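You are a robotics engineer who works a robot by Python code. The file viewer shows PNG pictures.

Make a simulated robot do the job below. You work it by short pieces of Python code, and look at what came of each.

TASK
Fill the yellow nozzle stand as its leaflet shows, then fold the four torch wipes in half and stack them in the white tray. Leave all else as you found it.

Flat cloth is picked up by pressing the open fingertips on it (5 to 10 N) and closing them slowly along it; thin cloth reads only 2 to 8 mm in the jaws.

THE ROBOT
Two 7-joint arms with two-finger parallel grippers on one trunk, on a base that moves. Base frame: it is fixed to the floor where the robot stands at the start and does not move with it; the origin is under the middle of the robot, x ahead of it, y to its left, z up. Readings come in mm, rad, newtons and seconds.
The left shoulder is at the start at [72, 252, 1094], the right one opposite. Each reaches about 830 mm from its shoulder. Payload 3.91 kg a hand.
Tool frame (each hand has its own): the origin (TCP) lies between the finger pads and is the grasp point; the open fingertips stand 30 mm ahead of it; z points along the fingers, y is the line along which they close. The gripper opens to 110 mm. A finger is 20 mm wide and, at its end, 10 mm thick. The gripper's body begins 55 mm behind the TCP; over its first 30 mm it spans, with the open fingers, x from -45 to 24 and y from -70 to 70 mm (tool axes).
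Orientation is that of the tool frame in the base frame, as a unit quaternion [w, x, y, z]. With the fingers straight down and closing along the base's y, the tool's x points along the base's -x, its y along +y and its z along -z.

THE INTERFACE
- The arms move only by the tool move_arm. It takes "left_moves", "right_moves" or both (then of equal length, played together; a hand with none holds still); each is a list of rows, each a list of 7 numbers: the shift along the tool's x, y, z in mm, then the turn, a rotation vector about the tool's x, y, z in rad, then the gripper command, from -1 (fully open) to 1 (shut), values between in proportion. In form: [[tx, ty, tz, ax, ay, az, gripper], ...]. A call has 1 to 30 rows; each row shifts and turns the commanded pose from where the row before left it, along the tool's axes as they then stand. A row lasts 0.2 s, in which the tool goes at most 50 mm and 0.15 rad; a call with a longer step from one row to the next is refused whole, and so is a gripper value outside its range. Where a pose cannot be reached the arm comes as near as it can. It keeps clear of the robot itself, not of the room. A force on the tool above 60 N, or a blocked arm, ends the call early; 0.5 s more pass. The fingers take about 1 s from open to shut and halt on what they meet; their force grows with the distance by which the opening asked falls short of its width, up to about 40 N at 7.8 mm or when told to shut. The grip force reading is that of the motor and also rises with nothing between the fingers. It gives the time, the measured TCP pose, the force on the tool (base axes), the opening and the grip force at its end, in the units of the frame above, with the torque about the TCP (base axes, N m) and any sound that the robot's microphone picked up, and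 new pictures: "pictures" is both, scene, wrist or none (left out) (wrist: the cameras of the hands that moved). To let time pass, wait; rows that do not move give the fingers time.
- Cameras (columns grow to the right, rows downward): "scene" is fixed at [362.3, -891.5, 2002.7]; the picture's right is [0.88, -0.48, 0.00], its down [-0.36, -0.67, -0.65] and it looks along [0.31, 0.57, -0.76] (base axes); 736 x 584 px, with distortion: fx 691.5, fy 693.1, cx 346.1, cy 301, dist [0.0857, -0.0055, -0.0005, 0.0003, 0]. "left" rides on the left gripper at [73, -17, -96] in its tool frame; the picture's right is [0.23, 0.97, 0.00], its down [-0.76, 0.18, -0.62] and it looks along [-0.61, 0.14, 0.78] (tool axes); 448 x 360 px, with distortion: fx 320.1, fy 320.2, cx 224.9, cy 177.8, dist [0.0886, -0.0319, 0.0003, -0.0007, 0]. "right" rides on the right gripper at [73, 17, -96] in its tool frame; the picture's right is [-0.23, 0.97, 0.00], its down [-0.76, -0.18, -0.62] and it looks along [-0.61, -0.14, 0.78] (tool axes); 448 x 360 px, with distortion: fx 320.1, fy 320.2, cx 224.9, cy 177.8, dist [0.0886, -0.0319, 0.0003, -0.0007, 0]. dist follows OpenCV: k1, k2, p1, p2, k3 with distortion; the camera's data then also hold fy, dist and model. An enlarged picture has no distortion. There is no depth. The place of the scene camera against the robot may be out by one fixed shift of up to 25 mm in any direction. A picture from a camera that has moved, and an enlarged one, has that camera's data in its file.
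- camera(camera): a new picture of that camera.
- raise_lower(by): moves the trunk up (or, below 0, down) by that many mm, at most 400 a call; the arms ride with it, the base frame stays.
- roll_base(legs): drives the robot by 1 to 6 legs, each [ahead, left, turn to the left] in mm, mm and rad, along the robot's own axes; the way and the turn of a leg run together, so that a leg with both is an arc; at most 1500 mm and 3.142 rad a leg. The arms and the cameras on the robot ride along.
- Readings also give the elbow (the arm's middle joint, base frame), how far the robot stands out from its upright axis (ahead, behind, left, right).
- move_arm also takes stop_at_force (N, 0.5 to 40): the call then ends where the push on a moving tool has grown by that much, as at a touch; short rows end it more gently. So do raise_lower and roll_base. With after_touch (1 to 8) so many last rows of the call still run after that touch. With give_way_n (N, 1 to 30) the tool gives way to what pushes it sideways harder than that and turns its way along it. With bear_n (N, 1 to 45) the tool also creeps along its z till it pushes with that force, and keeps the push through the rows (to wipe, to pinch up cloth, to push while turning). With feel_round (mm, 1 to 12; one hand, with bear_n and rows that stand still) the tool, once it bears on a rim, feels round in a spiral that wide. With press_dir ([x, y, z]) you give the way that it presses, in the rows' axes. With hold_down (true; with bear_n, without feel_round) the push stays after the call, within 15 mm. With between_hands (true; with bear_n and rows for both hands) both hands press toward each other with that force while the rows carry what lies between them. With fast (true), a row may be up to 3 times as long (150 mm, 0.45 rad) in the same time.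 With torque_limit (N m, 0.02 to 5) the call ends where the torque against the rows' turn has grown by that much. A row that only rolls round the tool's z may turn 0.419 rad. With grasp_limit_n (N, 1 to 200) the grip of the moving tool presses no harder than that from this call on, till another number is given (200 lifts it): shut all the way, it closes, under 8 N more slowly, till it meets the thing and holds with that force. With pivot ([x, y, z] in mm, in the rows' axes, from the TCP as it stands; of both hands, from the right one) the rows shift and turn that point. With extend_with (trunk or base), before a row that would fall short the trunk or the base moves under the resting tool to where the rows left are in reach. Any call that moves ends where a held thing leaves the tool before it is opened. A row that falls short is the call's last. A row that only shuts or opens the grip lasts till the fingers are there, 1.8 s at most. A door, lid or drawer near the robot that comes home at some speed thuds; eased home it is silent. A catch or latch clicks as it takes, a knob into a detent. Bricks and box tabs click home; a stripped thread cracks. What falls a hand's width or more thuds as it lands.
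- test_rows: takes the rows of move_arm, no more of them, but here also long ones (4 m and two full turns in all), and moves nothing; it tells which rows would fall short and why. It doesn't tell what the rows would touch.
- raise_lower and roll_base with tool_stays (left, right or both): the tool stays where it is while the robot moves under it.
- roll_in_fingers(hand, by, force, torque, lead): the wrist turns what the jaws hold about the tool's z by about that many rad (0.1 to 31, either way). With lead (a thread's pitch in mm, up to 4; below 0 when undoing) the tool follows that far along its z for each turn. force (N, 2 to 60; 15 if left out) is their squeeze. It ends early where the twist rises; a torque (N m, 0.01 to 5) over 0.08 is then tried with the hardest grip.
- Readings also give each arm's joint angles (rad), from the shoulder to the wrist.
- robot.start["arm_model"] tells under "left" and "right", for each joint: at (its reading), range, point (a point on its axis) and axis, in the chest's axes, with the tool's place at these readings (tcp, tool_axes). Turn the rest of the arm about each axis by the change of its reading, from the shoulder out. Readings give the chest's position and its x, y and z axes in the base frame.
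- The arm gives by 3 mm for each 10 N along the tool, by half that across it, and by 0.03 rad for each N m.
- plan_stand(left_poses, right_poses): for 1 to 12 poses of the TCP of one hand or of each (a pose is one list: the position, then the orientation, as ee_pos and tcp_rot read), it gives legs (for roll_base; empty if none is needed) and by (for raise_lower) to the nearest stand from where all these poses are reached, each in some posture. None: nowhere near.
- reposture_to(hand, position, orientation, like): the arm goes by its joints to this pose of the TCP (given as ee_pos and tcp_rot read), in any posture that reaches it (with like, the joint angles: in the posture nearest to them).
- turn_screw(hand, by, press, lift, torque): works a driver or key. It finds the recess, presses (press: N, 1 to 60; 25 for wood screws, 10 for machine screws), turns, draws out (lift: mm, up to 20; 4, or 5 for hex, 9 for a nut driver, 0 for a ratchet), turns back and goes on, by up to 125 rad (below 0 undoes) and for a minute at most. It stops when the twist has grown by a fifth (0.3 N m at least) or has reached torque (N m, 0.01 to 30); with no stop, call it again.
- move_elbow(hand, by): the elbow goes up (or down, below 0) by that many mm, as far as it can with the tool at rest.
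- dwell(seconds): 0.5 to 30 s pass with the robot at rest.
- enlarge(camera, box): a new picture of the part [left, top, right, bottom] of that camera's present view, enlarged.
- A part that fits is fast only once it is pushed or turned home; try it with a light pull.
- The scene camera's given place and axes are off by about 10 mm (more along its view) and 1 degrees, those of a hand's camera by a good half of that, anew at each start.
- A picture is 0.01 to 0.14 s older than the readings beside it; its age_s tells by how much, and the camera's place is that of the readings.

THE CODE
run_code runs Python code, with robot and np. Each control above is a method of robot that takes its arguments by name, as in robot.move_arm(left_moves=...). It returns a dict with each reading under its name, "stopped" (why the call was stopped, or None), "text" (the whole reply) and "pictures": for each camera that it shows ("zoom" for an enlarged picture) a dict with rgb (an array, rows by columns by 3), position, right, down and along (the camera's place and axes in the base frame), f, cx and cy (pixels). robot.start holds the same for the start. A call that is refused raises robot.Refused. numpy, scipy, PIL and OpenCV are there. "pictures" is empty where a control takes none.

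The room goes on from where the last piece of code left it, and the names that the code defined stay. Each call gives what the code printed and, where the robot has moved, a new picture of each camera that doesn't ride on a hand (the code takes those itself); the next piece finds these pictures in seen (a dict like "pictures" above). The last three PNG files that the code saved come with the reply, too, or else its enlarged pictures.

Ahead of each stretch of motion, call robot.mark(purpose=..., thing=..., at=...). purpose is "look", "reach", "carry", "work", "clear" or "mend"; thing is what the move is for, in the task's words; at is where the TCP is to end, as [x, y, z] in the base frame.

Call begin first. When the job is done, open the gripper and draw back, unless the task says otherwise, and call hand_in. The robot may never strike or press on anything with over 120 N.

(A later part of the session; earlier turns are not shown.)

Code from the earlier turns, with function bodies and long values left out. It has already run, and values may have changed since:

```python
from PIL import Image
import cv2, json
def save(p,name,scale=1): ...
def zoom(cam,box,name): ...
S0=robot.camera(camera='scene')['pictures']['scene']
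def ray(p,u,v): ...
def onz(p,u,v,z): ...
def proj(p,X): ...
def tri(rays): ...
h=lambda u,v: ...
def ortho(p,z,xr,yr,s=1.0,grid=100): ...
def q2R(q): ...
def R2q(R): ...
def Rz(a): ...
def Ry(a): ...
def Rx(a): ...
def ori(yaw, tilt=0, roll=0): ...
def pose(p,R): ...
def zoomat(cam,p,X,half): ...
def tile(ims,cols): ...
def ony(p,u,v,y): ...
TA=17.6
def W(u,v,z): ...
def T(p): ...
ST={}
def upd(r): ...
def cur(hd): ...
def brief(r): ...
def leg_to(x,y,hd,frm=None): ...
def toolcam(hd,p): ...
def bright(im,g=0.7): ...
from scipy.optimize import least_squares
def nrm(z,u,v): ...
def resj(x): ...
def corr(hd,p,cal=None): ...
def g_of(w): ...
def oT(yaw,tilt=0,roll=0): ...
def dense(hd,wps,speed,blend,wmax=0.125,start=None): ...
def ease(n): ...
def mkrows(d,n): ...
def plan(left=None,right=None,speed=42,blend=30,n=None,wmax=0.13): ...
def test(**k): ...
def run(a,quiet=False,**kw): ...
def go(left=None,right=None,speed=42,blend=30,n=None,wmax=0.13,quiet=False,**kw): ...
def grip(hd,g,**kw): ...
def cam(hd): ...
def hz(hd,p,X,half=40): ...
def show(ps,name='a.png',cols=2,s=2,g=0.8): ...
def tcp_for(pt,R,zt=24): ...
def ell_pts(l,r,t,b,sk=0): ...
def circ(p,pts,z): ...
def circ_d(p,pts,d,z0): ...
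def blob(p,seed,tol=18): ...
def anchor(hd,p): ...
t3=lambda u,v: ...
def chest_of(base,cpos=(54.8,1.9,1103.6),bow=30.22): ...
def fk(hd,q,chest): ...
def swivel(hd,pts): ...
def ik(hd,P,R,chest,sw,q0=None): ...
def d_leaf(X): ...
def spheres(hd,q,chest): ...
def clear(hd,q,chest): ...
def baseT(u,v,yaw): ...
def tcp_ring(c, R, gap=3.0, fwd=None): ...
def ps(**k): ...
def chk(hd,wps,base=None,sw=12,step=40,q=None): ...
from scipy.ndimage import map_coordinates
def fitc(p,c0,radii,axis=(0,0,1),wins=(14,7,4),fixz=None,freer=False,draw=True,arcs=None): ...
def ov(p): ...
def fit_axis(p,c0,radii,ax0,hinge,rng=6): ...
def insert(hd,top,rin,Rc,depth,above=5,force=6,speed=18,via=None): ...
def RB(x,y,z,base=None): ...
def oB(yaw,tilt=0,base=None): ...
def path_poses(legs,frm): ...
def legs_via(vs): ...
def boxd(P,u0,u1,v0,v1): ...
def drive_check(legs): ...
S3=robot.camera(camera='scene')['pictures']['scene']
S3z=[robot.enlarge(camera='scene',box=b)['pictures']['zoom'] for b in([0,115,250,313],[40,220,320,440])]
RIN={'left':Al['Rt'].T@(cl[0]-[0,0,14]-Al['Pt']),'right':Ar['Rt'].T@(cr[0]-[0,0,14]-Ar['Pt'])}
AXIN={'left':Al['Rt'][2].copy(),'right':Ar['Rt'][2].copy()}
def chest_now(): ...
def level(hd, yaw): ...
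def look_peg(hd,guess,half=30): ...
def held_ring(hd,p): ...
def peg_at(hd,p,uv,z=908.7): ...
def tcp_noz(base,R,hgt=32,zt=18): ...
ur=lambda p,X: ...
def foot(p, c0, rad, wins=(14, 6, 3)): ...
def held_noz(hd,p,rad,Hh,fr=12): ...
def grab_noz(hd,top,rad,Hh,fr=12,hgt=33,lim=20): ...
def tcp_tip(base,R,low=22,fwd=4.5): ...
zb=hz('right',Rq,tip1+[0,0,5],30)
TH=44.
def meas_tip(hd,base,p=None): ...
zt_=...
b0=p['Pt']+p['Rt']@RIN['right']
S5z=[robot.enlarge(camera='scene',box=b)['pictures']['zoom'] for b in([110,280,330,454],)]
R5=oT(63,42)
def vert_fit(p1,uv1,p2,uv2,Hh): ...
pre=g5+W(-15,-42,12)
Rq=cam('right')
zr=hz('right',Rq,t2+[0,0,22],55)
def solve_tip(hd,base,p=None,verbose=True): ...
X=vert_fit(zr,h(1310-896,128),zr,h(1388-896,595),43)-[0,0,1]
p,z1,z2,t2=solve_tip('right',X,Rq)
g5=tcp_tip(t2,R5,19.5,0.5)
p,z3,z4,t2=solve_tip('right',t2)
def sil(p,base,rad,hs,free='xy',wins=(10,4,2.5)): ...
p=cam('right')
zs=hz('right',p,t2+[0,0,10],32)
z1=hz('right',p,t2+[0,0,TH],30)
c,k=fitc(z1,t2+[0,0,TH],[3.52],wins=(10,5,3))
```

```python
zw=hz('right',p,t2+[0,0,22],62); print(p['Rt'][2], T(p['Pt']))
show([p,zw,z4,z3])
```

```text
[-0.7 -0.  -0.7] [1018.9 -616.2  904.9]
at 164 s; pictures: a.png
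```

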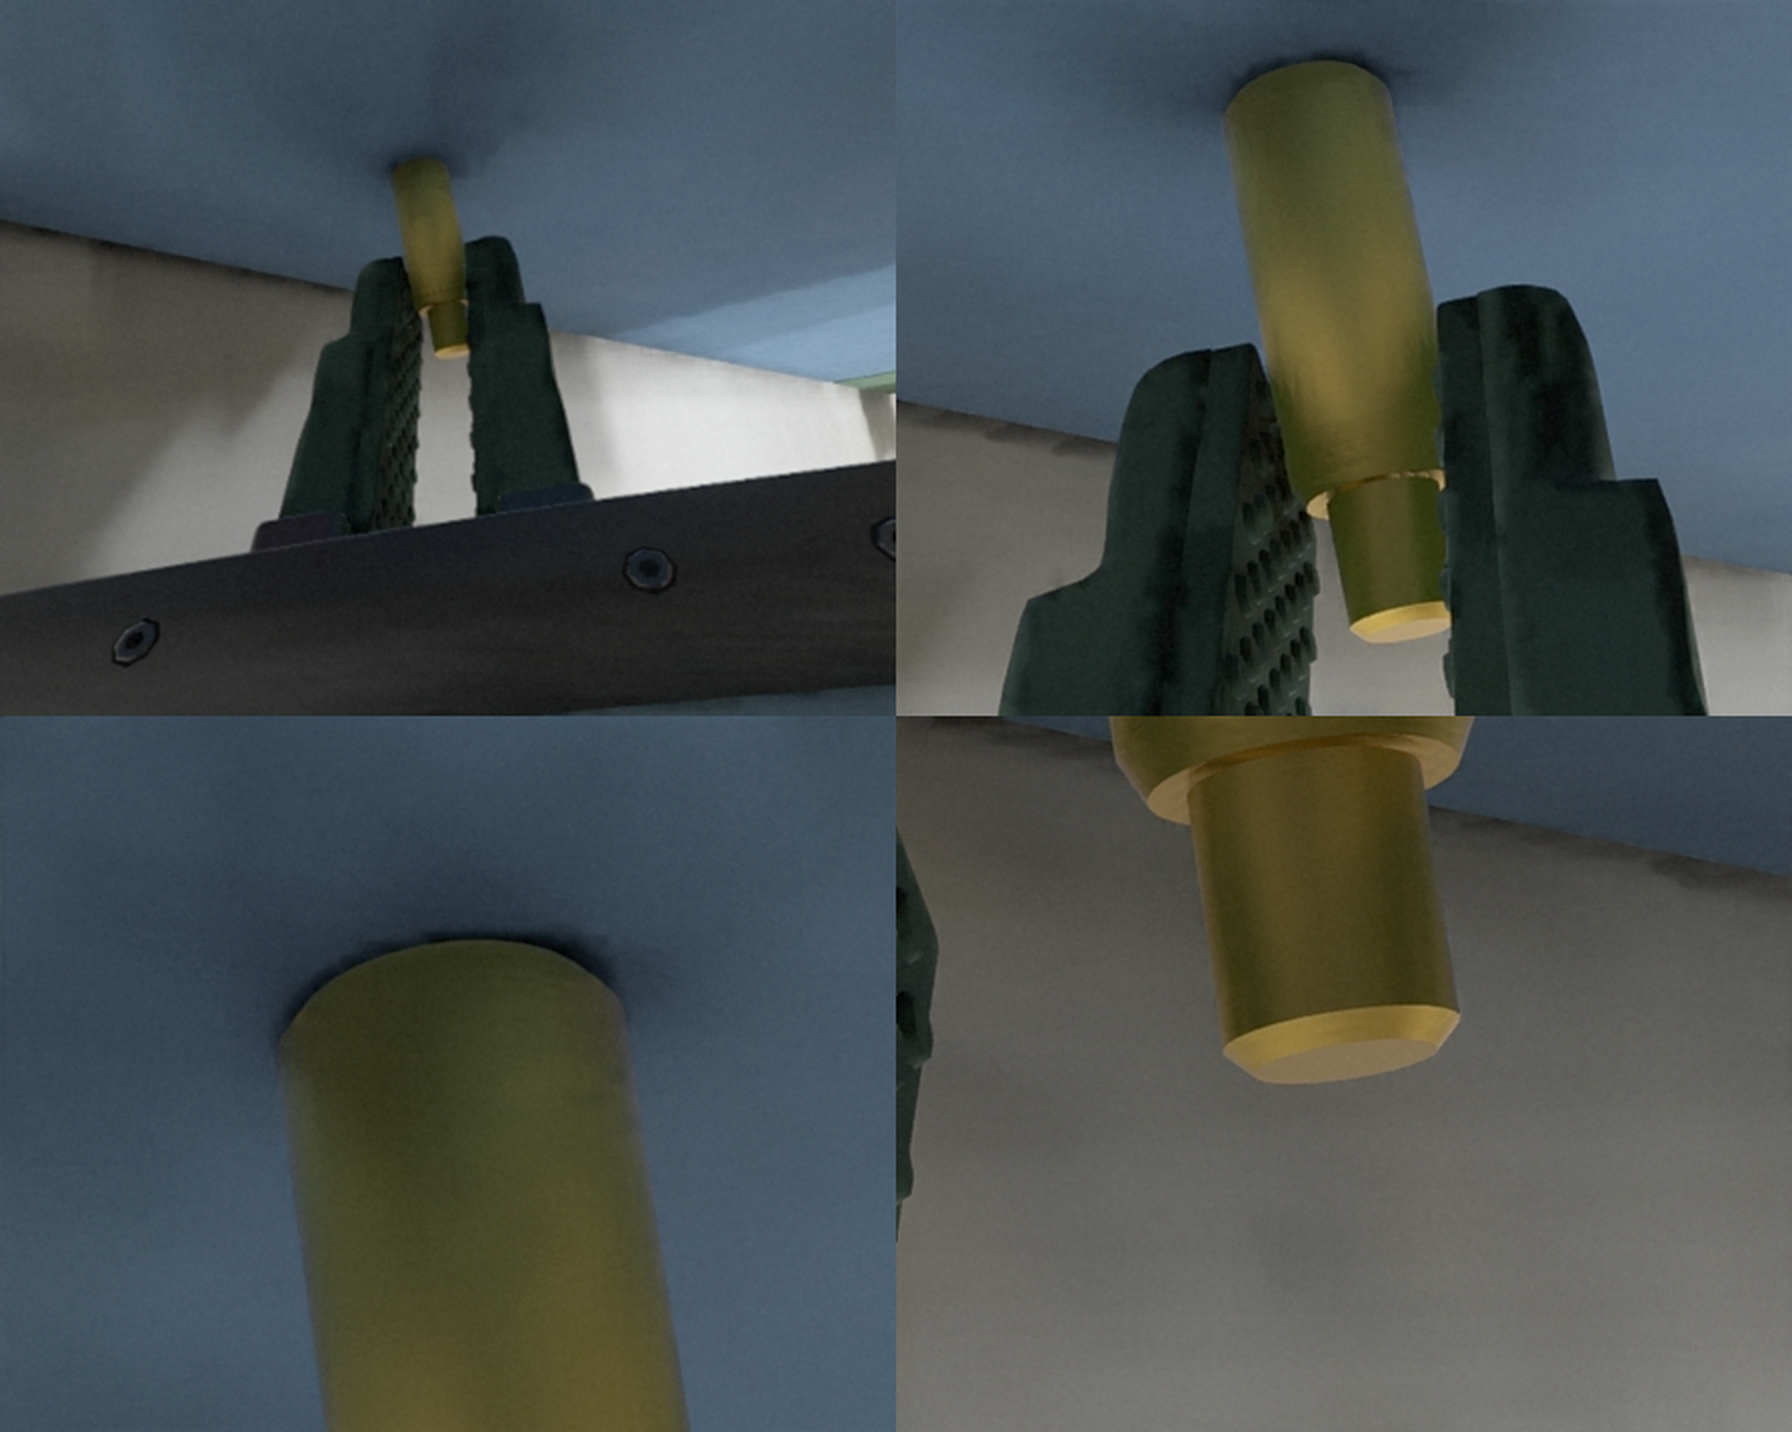

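```python
np.set_printoptions(precision=2,suppress=True)
x,k=sil(z4,t2,6.94,np.linspace(4,15,12)); print('before grip',T(np.r_[x[:2],0]),k)
X=onz(z3,*proj(z3,t2+[0,0,TH])[0],t2[2]+TH); c,k=fitc(z3,X,[3.52],wins=(5,3)); print('top by size before',T(c),k)
o,d=ray(z3,*proj(z3,c)[0]); s=((x[:2]-o[:2])@d[:2])/(d[:2]@d[:2]); tp=o+s*d; print('top on sil axis',T(tp)); 
for hh in(20,24,28,31): print(hh,z4['Rt'].T@(tp-[0,0,TH-hh]-z4['Pt']))
def tipmodel(p_list,base,axis,r=6.94,wins=(10,5,3),prior=0.0):
    # silhouettes of body and stub, top flat; 5 DoF
    ims=[cv2.GaussianBlur(np.ascontiguousarray(p['rgb']).astype('float32'),(0,0),0.8) for p in p_list]
    def feats(x,p):
        b=x[:3]; ax=np.array([x[3],x[4],1.]); ax/=np.linalg.norm(ax); o=np.asarray(p['position']); d=o-b; d-=ax*(d@ax); D_=np.linalg.norm(d); e1=d/D_; e2=np.cross(ax,e1); P=[];Tn=[]
        for rad,hs,sides in((r,np.linspace(4,16,13),(1,-1)),(4.47,np.linspace(35.5,42,8),SIDE)):
            be=np.arccos(rad/D_)
            for s in sides:
                for hh in hs: P.append(b+ax*hh+rad*(np.cos(be)*e1+s*np.sin(be)*e2)); Tn.append(ax)
        for a in np.linspace(-1.0,1.0,14)+np.pi: P.append(b+ax*TH+3.52*(np.cos(a)*e1+np.sin(a)*e2)); Tn.append(-np.sin(a)*e1+np.cos(a)*e2)
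        for a in np.linspace(-.7,.7,12): P.append(b+ax*FH+FR*(np.cos(a)*e1+np.sin(a)*e2)); Tn.append(-np.sin(a)*e1+np.cos(a)*e2)
        return np.array(P),np.array(Tn)
    x=np.r_[base,axis[0]/axis[2],axis[1]/axis[2]]; x0=x.copy()
    for w in wins:
        obs=[]
        for p,im in zip(p_list,ims):
            X,Tn=feats(x,p); uv=proj(p,X); t=proj(p,X+.1*Tn)-uv; t/=np.linalg.norm(t,axis=1)[:,None]; n=np.c_[-t[:,1],t[:,0]]; s=np.arange(-w,w+.01,.125); Q=uv[:,None]+s[None,:,None]*n[:,None]
            V=sum(np.stack([map_coordinates(im[...,k],[Q[...,1]+j*t[:,1,None],Q[...,0]+j*t[:,0,None]],order=1,mode='nearest') for k in range(3)],-1) for j in range(-2,3))
            G=np.linalg.norm(V[:,8:]-V[:,:-8],axis=2); E=uv+s[4:-4][G.argmax(1)][:,None]*n; ok=(uv[:,0]>5)&(uv[:,0]<442)&(uv[:,1]>5)&(uv[:,1]<352); obs.append((E,n,ok))
        f=lambda y:np.r_[np.concatenate([((proj(p,feats(y,p)[0])-E)*n).sum(1)[ok] for p,(E,n,ok) in zip(p_list,obs)]),(y[3:]-x0[3:])*prior]
        sol=least_squares(f,x,loss='soft_l1',f_scale=.4,x_scale=[1,1,1,.03,.03]); x=sol.x
    for p in p_list:
        o=p['ov']=np.ascontiguousarray(p['rgb']).copy()
        for u,v in proj(p,feats(x,p)[0]):
            if 0<=u<446 and 0<=v<356: o[int(round(v)),int(round(u))]=(0,255,0)
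    ax=np.array([x[3],x[4],1.]); return x[:3],ax/np.linalg.norm(ax),int((np.abs(sol.fun[:-2])<.6).sum()),len(sol.fun)-2
SIDE=(1,-1); FH,FR=0,5.95
b_,a_,k,n=tipmodel([z3,z4],tp-[0,0,TH],np.array([0,0,1.])); print('model before',T(b_),np.degrees(z4['Rt'].T@a_-z4['Rt'][2]),k,n)
SIDE=(-1,); a0=np.array([0,0,1.])+0.04*p['Rt'][:,1]
b2,a2,k,n=tipmodel([zs,z1],b_,a0,wins=(14,7,3)); print('model held',T(b2),np.degrees(T(a2)[:2]),k,n)
for hh in(20,24,28,31): print(hh,p['Rt'].T@(b2+hh*a2-p['Pt']))
np.set_printoptions(precision=1,suppress=True); show([ov(z4),ov(z3),ov(zs),ov(z1)])
```

```text
before grip [1028.36 -600.53    0.  ] 21
top by size before [1026.77 -602.93  900.24] 65
top on sil axis [1028.43 -600.58  899.73]
20 [ 6.81 -1.42 34.62]
24 [ 4.12 -1.44 31.67]
28 [ 1.43 -1.47 28.71]
31 [-0.59 -1.48 26.49]
model before [1026.87 -602.61  856.  ] [-2.39 -0.61  2.31] 23 67
model held [1026.6  -602.3   856.08] [-0.03  1.86] 25 60
20 [ 7.18 -0.16 32.39]
24 [ 4.41 -0.12 29.51]
28 [ 1.63 -0.08 26.63]
31 [-0.45 -0.05 24.47]
at 164 s; pictures: a.png
```

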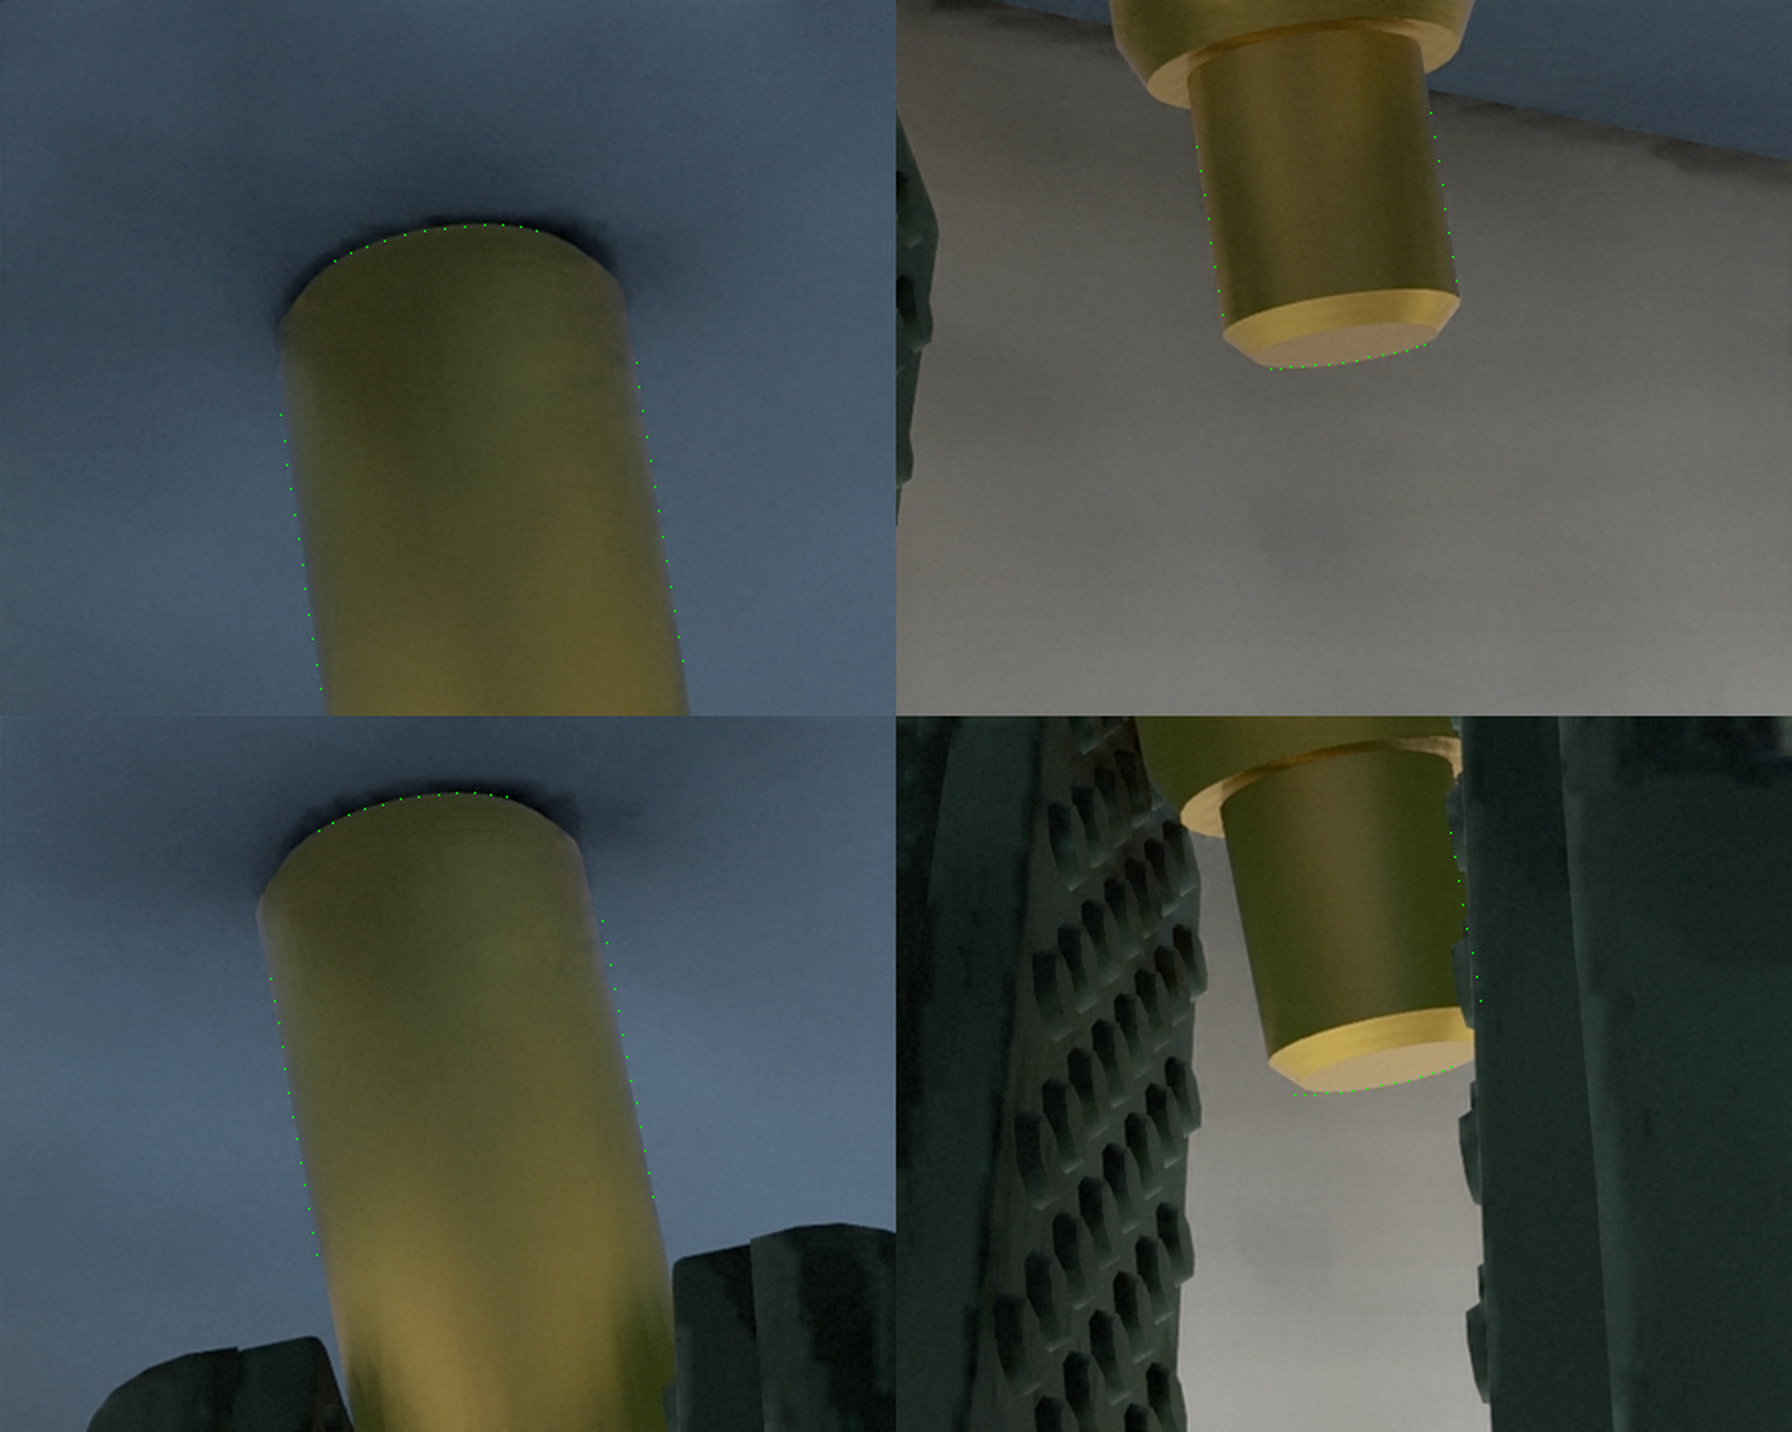

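```python
anchor('right',p); RIN['right']=p['Rt'].T@(b2-p['Pt']); AXIN['right']=p['Rt'].T@a2; Pr,Rr=cur('right')
wr=[(Pr+W(-10,-36,18),Rr),(W(992,-725,935),oT(62,42)),(W(950,-815,960),oT(56,42)),(W(860,-850,985),oT(56,42)),(RB(500,-235,990),oB(0,42))]
chk('right',wr,None,sw=-8,step=40); t=robot.test_rows(**plan(right=wr,speed=36,blend=22))['text']; print(t)
H2=W(712.6,-131.5,884.3)
if 'every row' in t:
    robot.mark(purpose='carry',thing='brass tip to the right hole',at=[float(x) for x in H2+[0,0,35]])
    r=go(right=wr,speed=36,blend=22)
    p=cam('right'); B=p['Pt']+p['Rt']@RIN['right']; zs=hz('right',p,B+[0,0,10],32); z1=hz('right',p,B+[0,0,TH],30); show([p,zs,z1])
    lg=legs_via([(215,-990,56),(40,-770,35),(20,-250,5)]); print(np.round(lg,2),drive_check(lg))
```

```text
[1018.9 -616.2  904.9] 0 (27, 20, 52) [1.87, 0.86, -1.33, 1.23, -2.01, 0.89, -2.73]
[1007.8 -657.7  922.3] 0 (31, 31, 69) [1.85, 1.0, -1.29, 1.45, -2.04, 0.95, -2.65]
[ 997.3 -702.   931.2] 0 (58, 42, 78) [1.79, 1.13, -1.22, 1.64, -2.05, 1.0, -2.6]
[ 982.6 -745.   940.6] 0 (56, 59, 88) [1.69, 1.25, -1.11, 1.81, -2.08, 1.05, -2.52]
[ 963.5 -786.   952. ] 0 (70, 81, 99) [1.53, 1.36, -0.93, 1.99, -2.1, 1.11, -2.42]
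[ 936.6 -818.7  963.4] 0 (88, 110, 111) [1.24, 1.44, -0.61, 2.15, -2.11, 1.18, -2.33]
[ 895.6 -836.2  975.1] 0 (104, 146, 123) [1.04, 1.47, -0.39, 2.31, -2.12, 1.25, -2.22]
[ 856.4 -839.8  984.3] 0 (102, 143, 132) [1.29, 1.46, -0.61, 2.42, -2.12, 1.34, -2.11]
[ 825.2 -809.   986.8] 0 (65, 130, 134) [1.77, 1.34, -1.09, 2.43, -2.15, 1.41, -2.01]
[ 795.  -773.4  988.4] 0 (32, 123, 136) [1.91, 1.18, -1.23, 2.39, -2.18, 1.48, -1.93]
[ 764.8 -737.9  990. ] 0 (27, 125, 137) [1.97, 1.02, -1.29, 2.34, -2.2, 1.53, -1.88]
every row is in reach
t 167.5 stopped: None base [619.9, -913.6, 1.365]
left T [ 333.7 -613.9 1010.1] F [0.1, 0.0, -0.3] open 68.4 gf 0.0 elbowT [  29.7 -567.7 1180.1] q [2.48, 0.87, -1.65, 2.18, -1.25, 1.61, -1.97]
right T [ 764.9 -737.7  992.1] F [-1.7, 1.4, -1.9] open 12.9 gf 19.0 elbowT [  898.5 -1080.1  1074. ] q [1.95, 1.02, -1.26, 2.34, -2.2, 1.54, -1.89]
  > right joints allow a turn about the tool's z of: [5.236, -1.222]
  > stops so far: 1
[[  5.7 120.7  -0.1]
 [ 34.5 280.6  -0.4]
 [160.9 501.2  -0.5]] {'table': 126, 'leg': 90, 'cab': 59, 'leaf': 28, 'wall': 135}
at 167 s; pictures: scene, a.png
```

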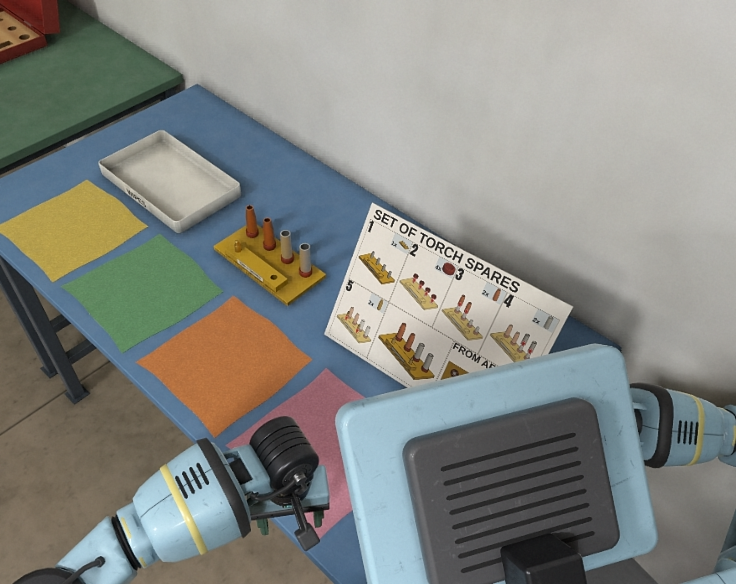

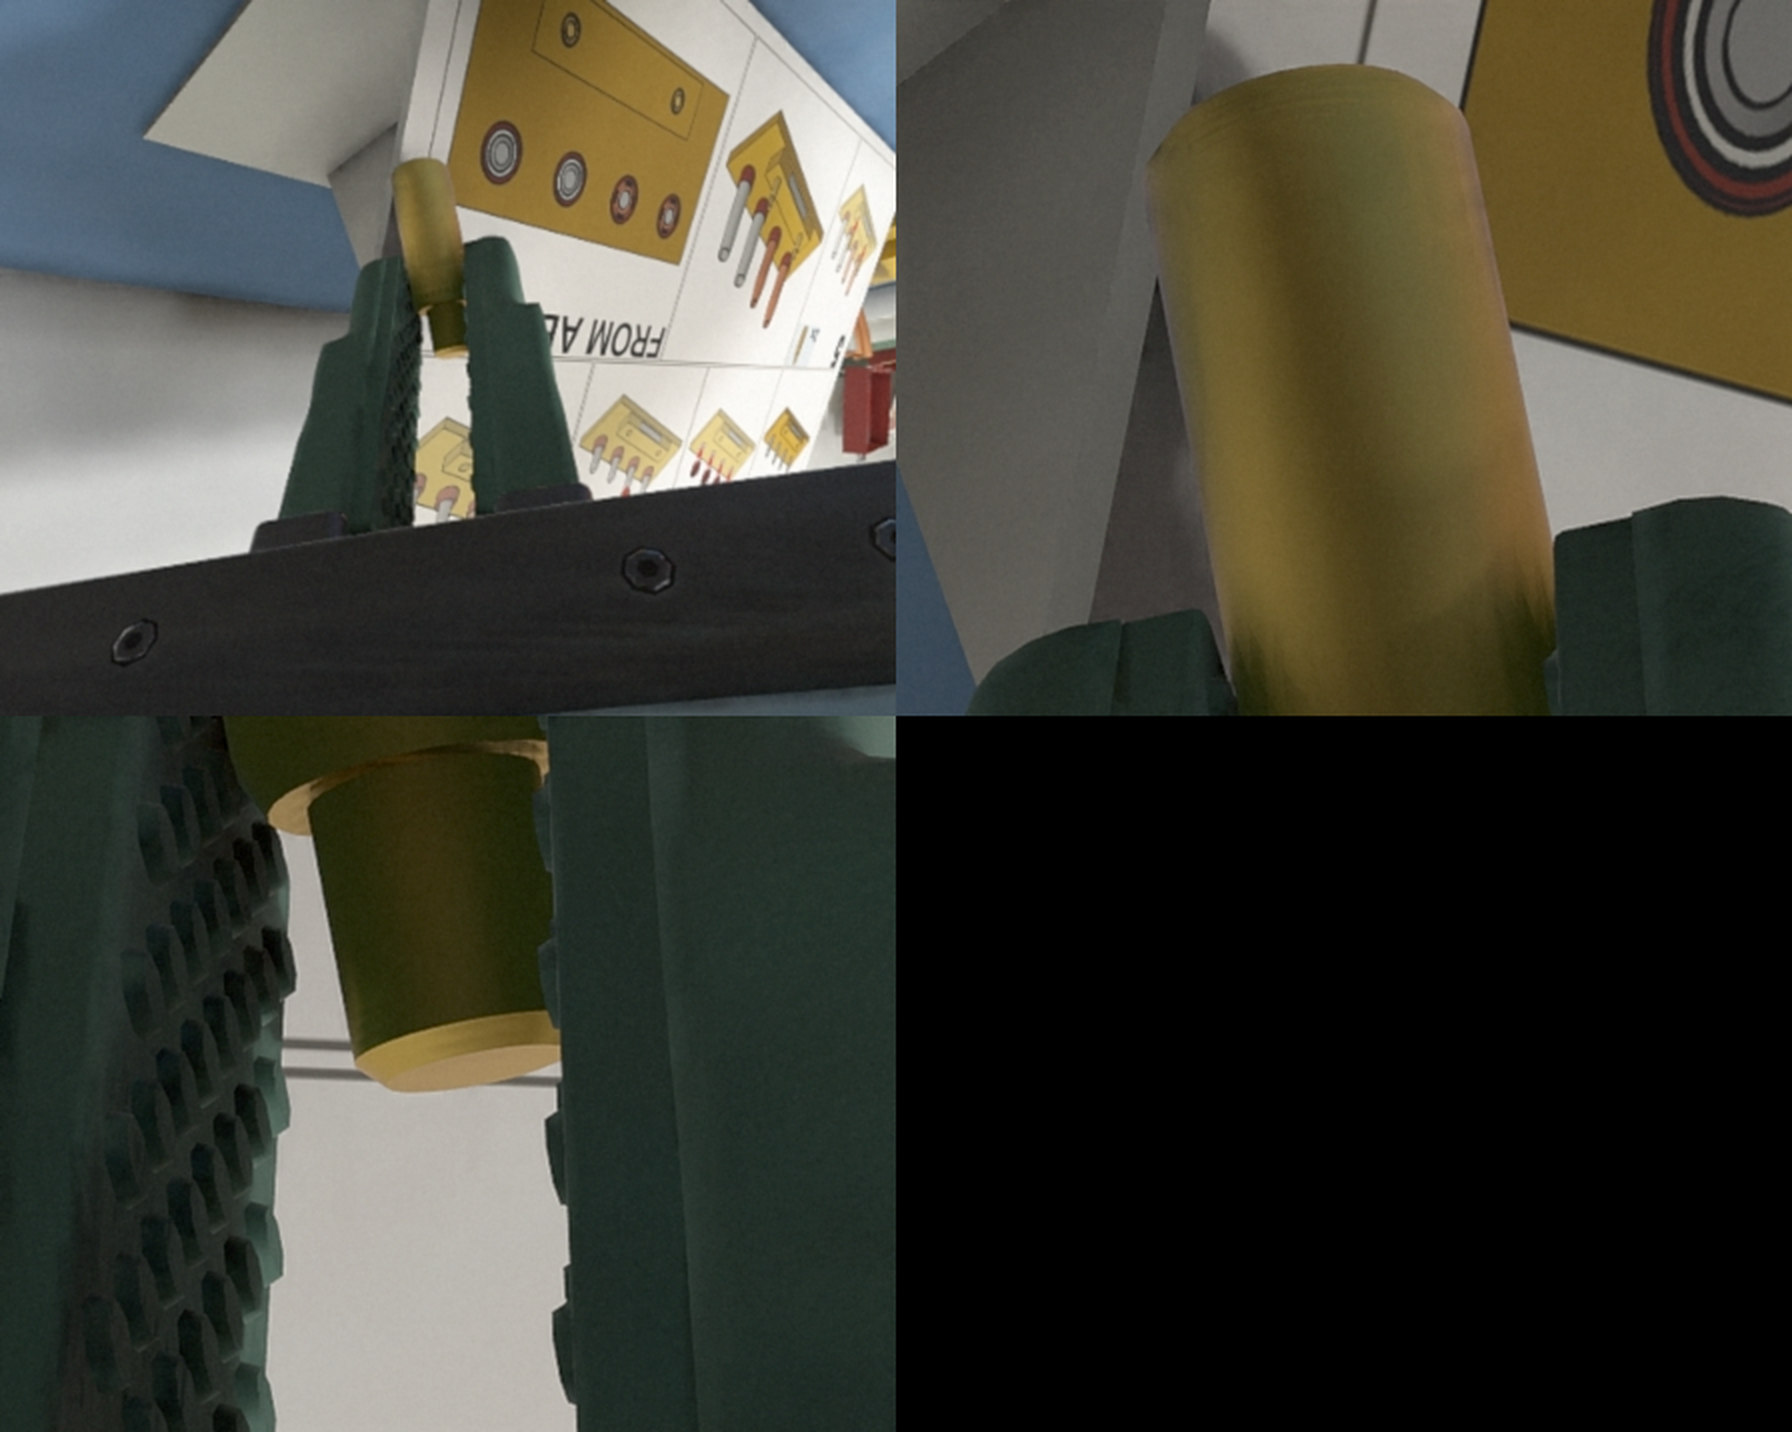

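```python
S6=robot.camera(camera='scene')['pictures']['scene']
def orthoT(p,z,ur,vr,s=1.0,grid=50):
    q=dict(p); q['position']=T(p['position'])
    for k in('right','down','along'): q[k]=T(p[k])
    return ortho(q,z,ur,vr,s,grid)
im=orthoT(S3z[0],852,(320,880),(-100,600),1.3); im2=orthoT(S5z[0],852,(320,880),(-420,0),1.3); im3=orthoT(S0,852,(320,880),(-700,-280),1.3)
Image.fromarray(im).save('a.png'); Image.fromarray(np.concatenate([im2,im3],1)).save('b.png')
zz=S3z[0]
print('yellow',[T(onz(zz,u,v,852))[:2] for u,v in((254,191),(430,327),(155,492))],T(onz(S3,-1,227,852))[:2])
print('green',[T(onz(S3z[1],u,v,852))[:2] for u,v in((311,38),(477,189),(212,352),(54,179))])
print('orange',[T(onz(S3z[1],u,v,852))[:2] for u,v in((504,200),(714,371),(248,377))],T(onz(S0,*h(430,876),852))[:2])
print('pink',[T(onz(S0,*h(u,v),852))[:2] for u,v in((652,736),(836,896),(637,1082),(452,890))])
for zr_ in(885,895): print('tray rim',zr_,[T(onz(zz,u,v,zr_))[:2] for u,v in((471,43),(704,200),(513,316),(284,140))])
print('tray foot',T(onz(zz,520,347,851)),T(onz(zz,703,236,851)))
```

```text
yellow [array([623.9, 476.7]), array([628. , 226.1]), array([377.3, 227. ])] [385.4 470.1]
green [array([631.1, 184.8]), array([618.3, -62.5]), array([368.6, -44.8]), array([380.5, 201.7])]
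orange [array([626. , -88.1]), array([ 624.8, -338. ]), array([374. , -84.6])] [ 375.1 -333.1]
pink [array([ 629.8, -371.1]), array([ 620.9, -620. ]), array([ 372.7, -609.9]), array([ 379.9, -359.2])]
tray rim 885 [array([859.3, 472.9]), array([862.2, 153.6]), array([665.1, 155.1]), array([663.8, 475.6])]
tray rim 895 [array([852.2, 460.1]), array([855.2, 143.7]), array([659.9, 145.1]), array([658.5, 462.8])]
tray foot [664.7 155.6 851. ] [854.9 152.3 851. ]
at 167 s; pictures: a.png, b.png
```

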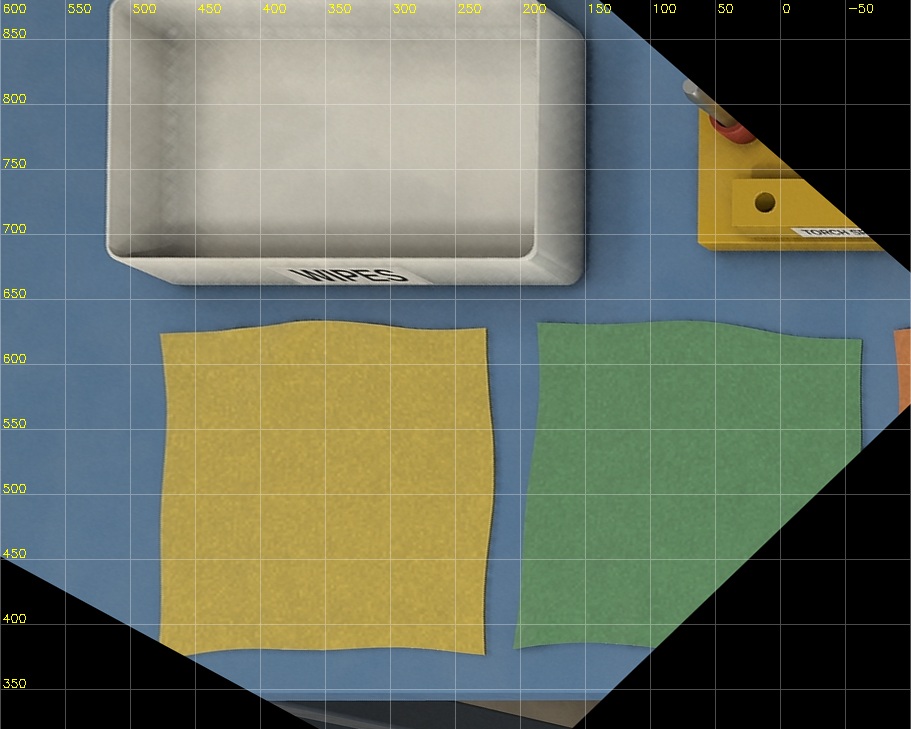

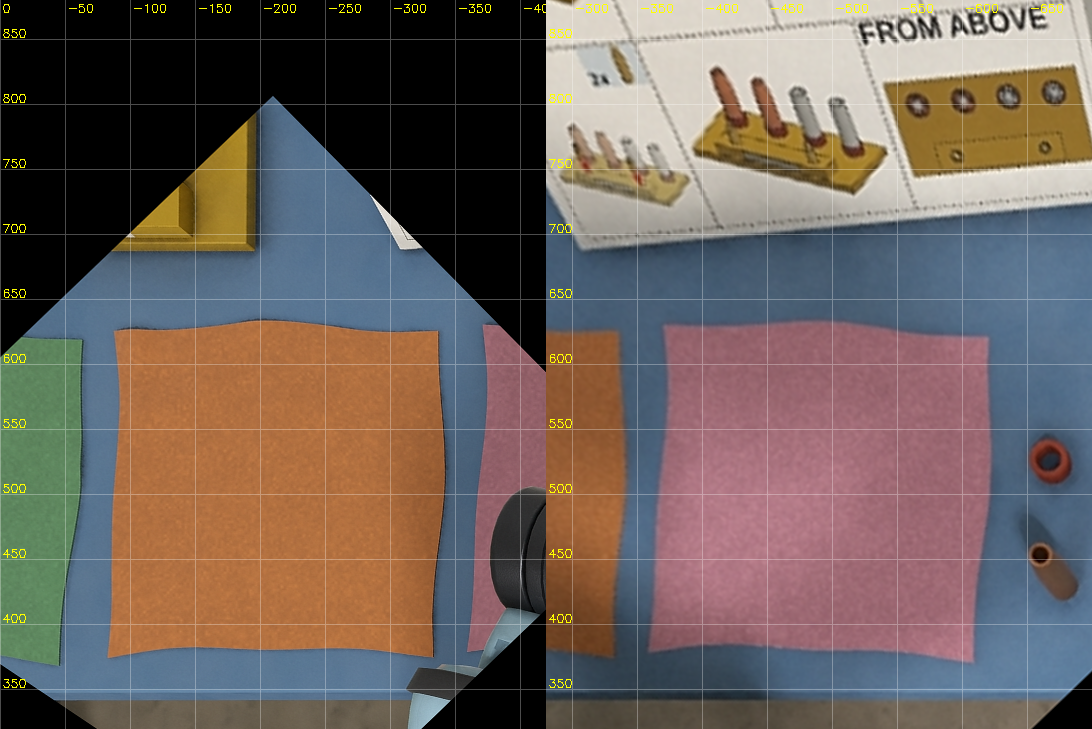

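```python
lg=legs_via([(215,-990,56),(40,-770,35),(115,-210,0)]); print(np.round(lg,2),drive_check(lg))
r=upd(robot.roll_base(legs=lg)); brief(r); print(T([*r['robot x, y, heading'][:2],0]),np.degrees(r['robot x, y, heading'][2])-TA)
print(RIN['right'],AXIN['right'])
Rh=level('right',14); hov=H2+[0,0,16]-Rh@RIN['right']; wr=[(hov+W(-25,-25,25),Rh),(hov,)]
chk('right',wr+[(hov-[0,0,31],)],None,sw=-8,step=100); test(right=wr+[(hov-[0,0,33],)])
```

```text
[[  5.7 120.7  -0.1]
 [ 34.5 280.6  -0.4]
 [243.7 519.6  -0.6]] {'table': 120, 'leg': 90, 'cab': 59, 'leaf': 28, 'wall': 135}
t 170.1 stopped: stopped in leg 1: the held thing left the tool; the commanded pose is now the measured one base [522.2, -889.0, 1.307]
left T [ 279.9 -560.3 1010. ] F [0.2, -0.1, -0.2] open 68.4 gf 0.0 elbowT [ -20.7 -494.8 1179.9] q [2.48, 0.87, -1.65, 2.18, -1.25, 1.61, -1.97]
right T [ 701.8 -712.2  992.2] F [-1.2, 1.1, -1.9] open 0.4 gf 0.1 elbowT [  812.6 -1062.3  1074. ] q [1.95, 1.02, -1.26, 2.34, -2.2, 1.54, -1.89]
  > stops so far: 1
  > stopped in leg 1: the held thing left the tool; the commanded pose is now the measured one
[  228.9 -1005.3     0. ] 57.28558382359859
[21.1 -0.4 46.8] [-0.7  0.  -0.7]
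[ 701.8 -712.2  992.2] 0 (77, 211, 140) [1.97, 1.03, -1.29, 2.34, -2.2, 1.53, -1.88]
[ 693.  -555.8  986.9] 0 (67, 261, 133) [2.03, 0.53, -1.39, 1.76, -2.33, 1.6, -1.77]
[ 684.2 -399.5  981.7] 0 (56, 380, 127) [2.09, -0.08, -1.43, 0.72, -2.39, 1.4, -1.89]
[ 675.5 -243.1  976.4] 133 (65, 398, 112) [2.1, -0.35, -1.48, 0.24, -2.41, 1.13, -1.83]
[ 695.8 -135.8  917.6] 241 (37, 393, 67) [2.01, -0.35, -1.49, 0.21, -2.48, 0.99, -1.7]
17 rows: right hand would fall short: row 9, 10, 11, 12, 13, 14, 15, 16 (row 9: the arm would meet the robot's body; short by 4.0 mm and 0.0 rad; no clear posture reaches the last pose from here; it does with the base 318.0 mm ahead and 318.0 to the left; with extend_with the robot looks for a place from which the rows are in reach)
at 170 s; pictures: scene
```

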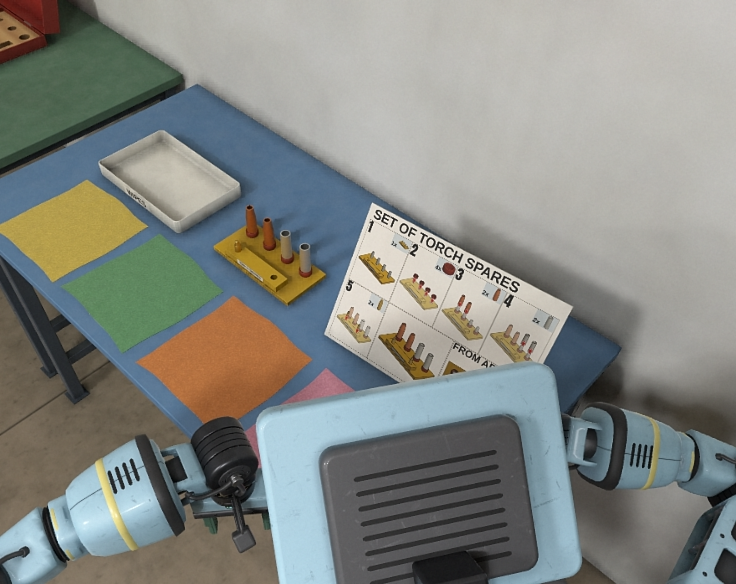

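```python
print(r['text'])
Rq=cam('right'); Lq=cam('left'); show([Rq,Lq]); zoom('scene',[480,290,660,440],'b.png');
```

```text
time: 170.1
left_ee_pos: [436.2, -449.4, 1010.0]
left_tcp_rot: [-0.001, -0.551, 0.835, 0.003]
left_force: [0.2, -0.1, -0.2]
left_wrist_torque: [0.0, 0.03, 0.0]
left_opening: 68.4
left_gripper_force: 0.0
left_joint angles: [2.475, 0.871, -1.648, 2.182, -1.253, 1.611, -1.972]
left_elbow: [129.9, -477.9, 1179.9]
right_ee_pos: [884.3, -466.7, 992.2]
right_tcp_rot: [0.284, -0.565, 0.743, 0.218]
right_force: [-1.2, 1.1, -1.9]
right_wrist_torque: [0.05, -0.17, -0.14]
right_opening: 0.4
right_gripper_force: 0.1
right_joint angles: [1.946, 1.019, -1.257, 2.337, -2.203, 1.541, -1.885]
right_elbow: [1095.8, -766.9, 1074.0]
trunk travel left (down, up): [-359.0, 156.0]
robot x, y, heading: [522.2, -889.0, 1.307]
stands out: [530.0, 300.0, 550.0, 590.0]
chest position: [536.9, -836.5, 1104.3]
chest axes: [[0.2288, 0.8338, -0.5025], [-0.9643, 0.2647, 0.0001], [0.1331, 0.4845, 0.8646]]
stops so far: 1
stopped in leg 1: the held thing left the tool; the commanded pose is now the measured one
at 170 s; pictures: a.png, b.png
```

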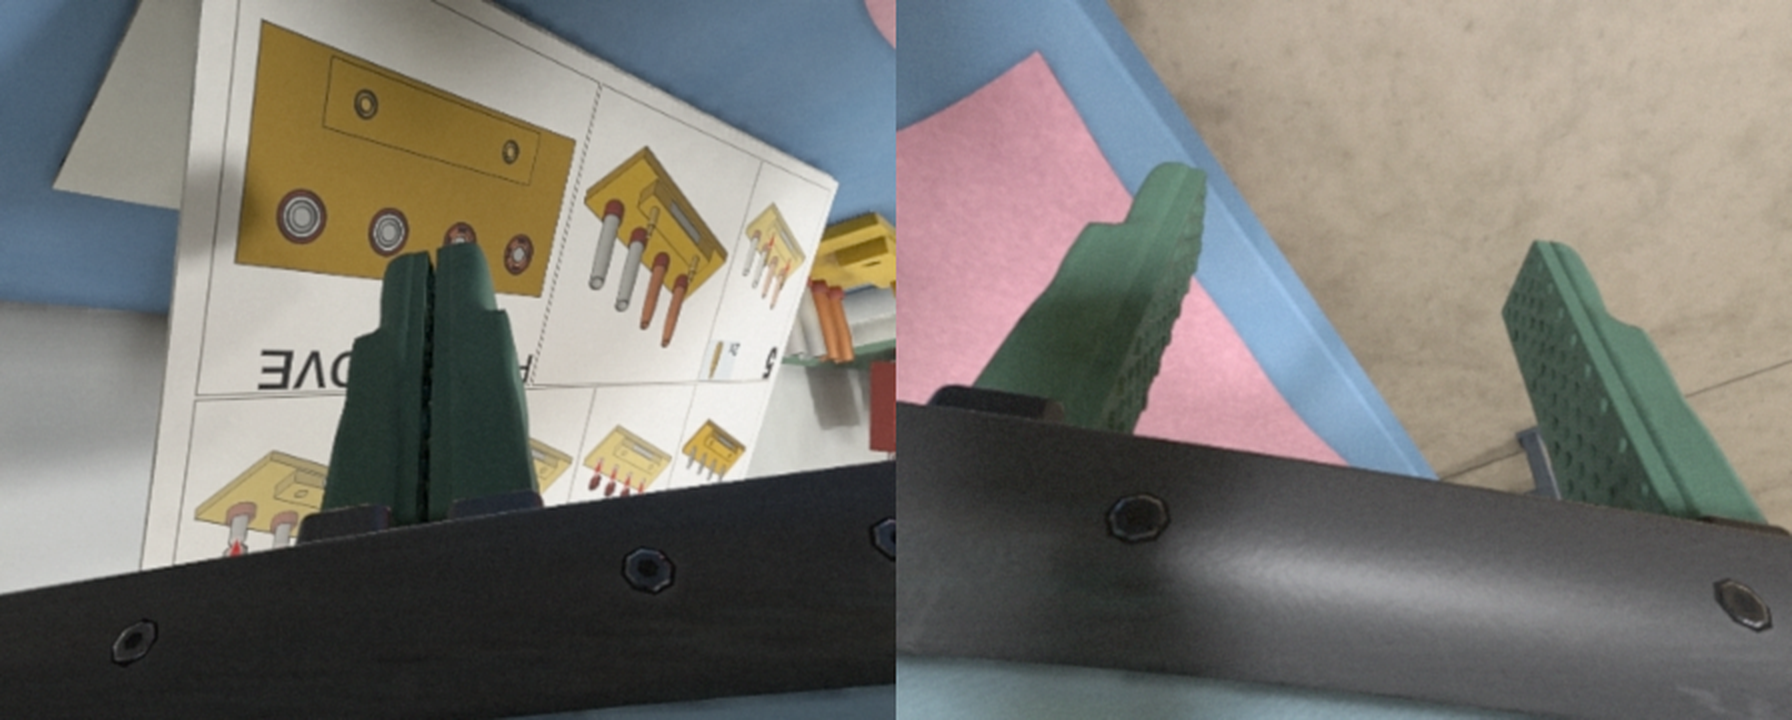

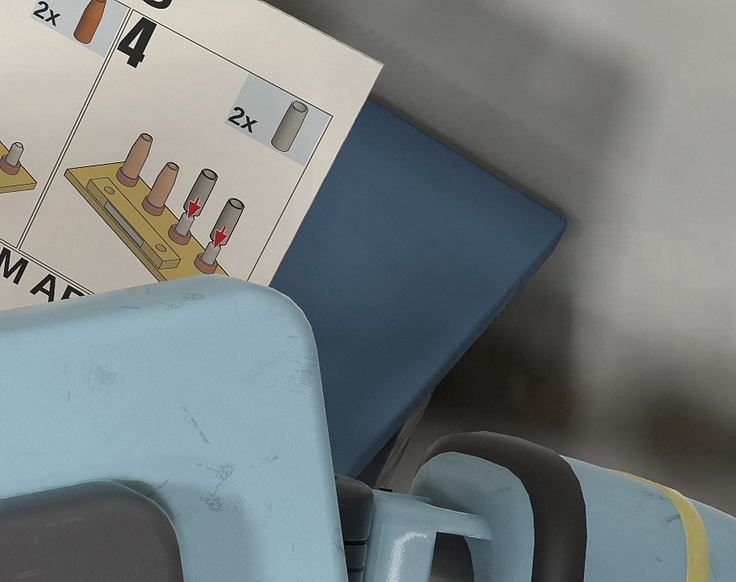

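```python
robot.mark(purpose='mend',thing='dropped brass tip',at=[float(x) for x in W(585,-775,1040)])
wr=[(W(585,-775,1040),oT(52,2),g_of(100))]; test(right=wr)
r=go(right=wr); Rq=cam('right'); show([Rq],s=3)
```

```text
8 rows: every row is in reach
t 172.1 stopped: None base [522.2, -889.0, 1.307]
left T [ 279.8 -560.2 1010. ] F [0.2, 0.1, -0.3] open 68.4 gf 0.0 elbowT [ -20.7 -494.8 1179.9] q [2.47, 0.87, -1.65, 2.18, -1.25, 1.61, -1.97]
right T [ 584.8 -775.2 1040.2] F [-0.2, -0.1, -0.3] open 99.9 gf 0.1 elbowT [ 795.1 -988.8 1153.1] q [2.29, 0.78, -1.33, 2.2, -1.26, 1.79, -1.59]
  > right joints allow a turn about the tool's z of: [4.712, -1.396]
  > stops so far: 1
at 172 s; pictures: scene, a.png
```

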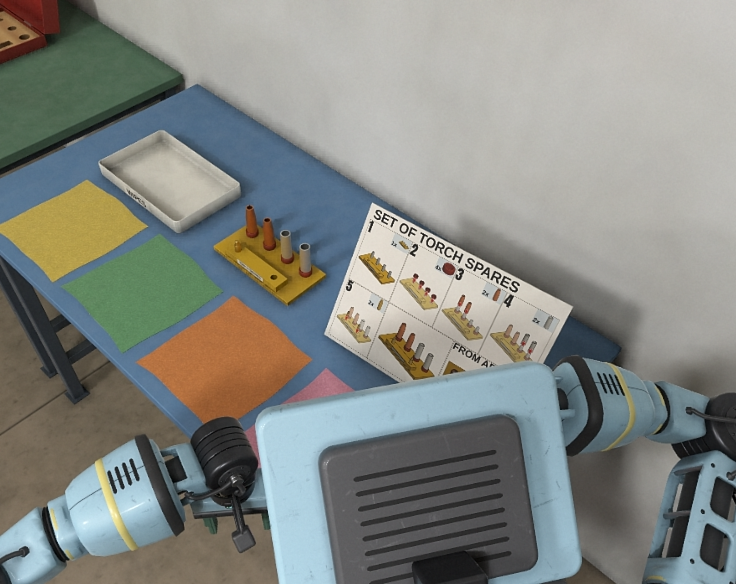

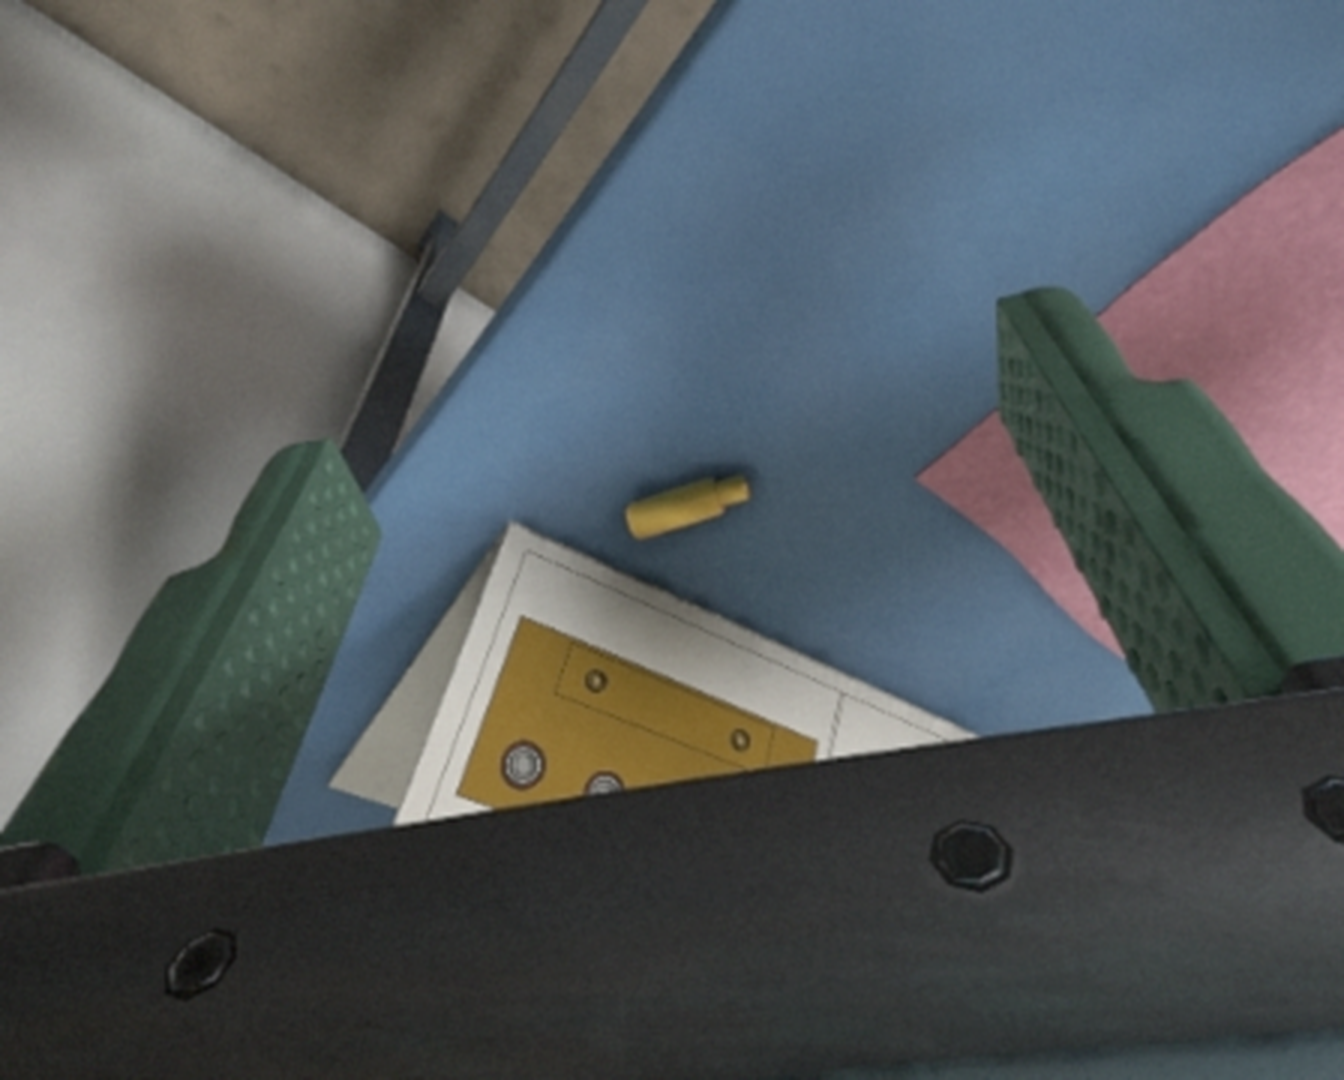

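```python
zl_=hz('right',Rq,onz(Rq,*t3(690,507),862),30); show([zl_],s=3)
a=onz(Rq,*t3(631,523),862); b=onz(Rq,*t3(748,487),862); print(T(a),T(b),np.linalg.norm(a-b),np.degrees(np.arctan2(*T(a-b)[1::-1])))
print('leaflet edge',T(onz(Rq,*t3(513,522),857)),T(onz(Rq,*t3(975,733),857)))
S7=robot.camera(camera='scene')['pictures']['scene']
for nm,(x0,y0,x1,y1) in dict(left=(335,205,470,330),mid=(440,240,550,340)).items():
    A_=cv2.cvtColor(np.ascontiguousarray(S0['rgb']),cv2.COLOR_RGB2GRAY)[y0:y1,x0:x1].astype('float32'); B_=cv2.cvtColor(np.ascontiguousarray(S7['rgb']),cv2.COLOR_RGB2GRAY)[y0:y1,x0:x1].astype('float32')
    print(nm,cv2.phaseCorrelate(A_,B_,cv2.createHanningWindow(A_.shape[::-1],cv2.CV_32F)))
```

```text
[ 705.3 -695.1  862. ] [ 665.9 -672.4  862. ] 45.41037780470822 -29.875377254174314
leaflet edge [ 735.7 -727.4  857. ] [ 710.6 -493.3  857. ]
left ((0.473634759894054, 0.5021188468697062), 0.988439868927002)
mid ((-0.02939599278546723, -0.0444959817546291), 0.9888739473025004)
at 172 s; pictures: a.png
```

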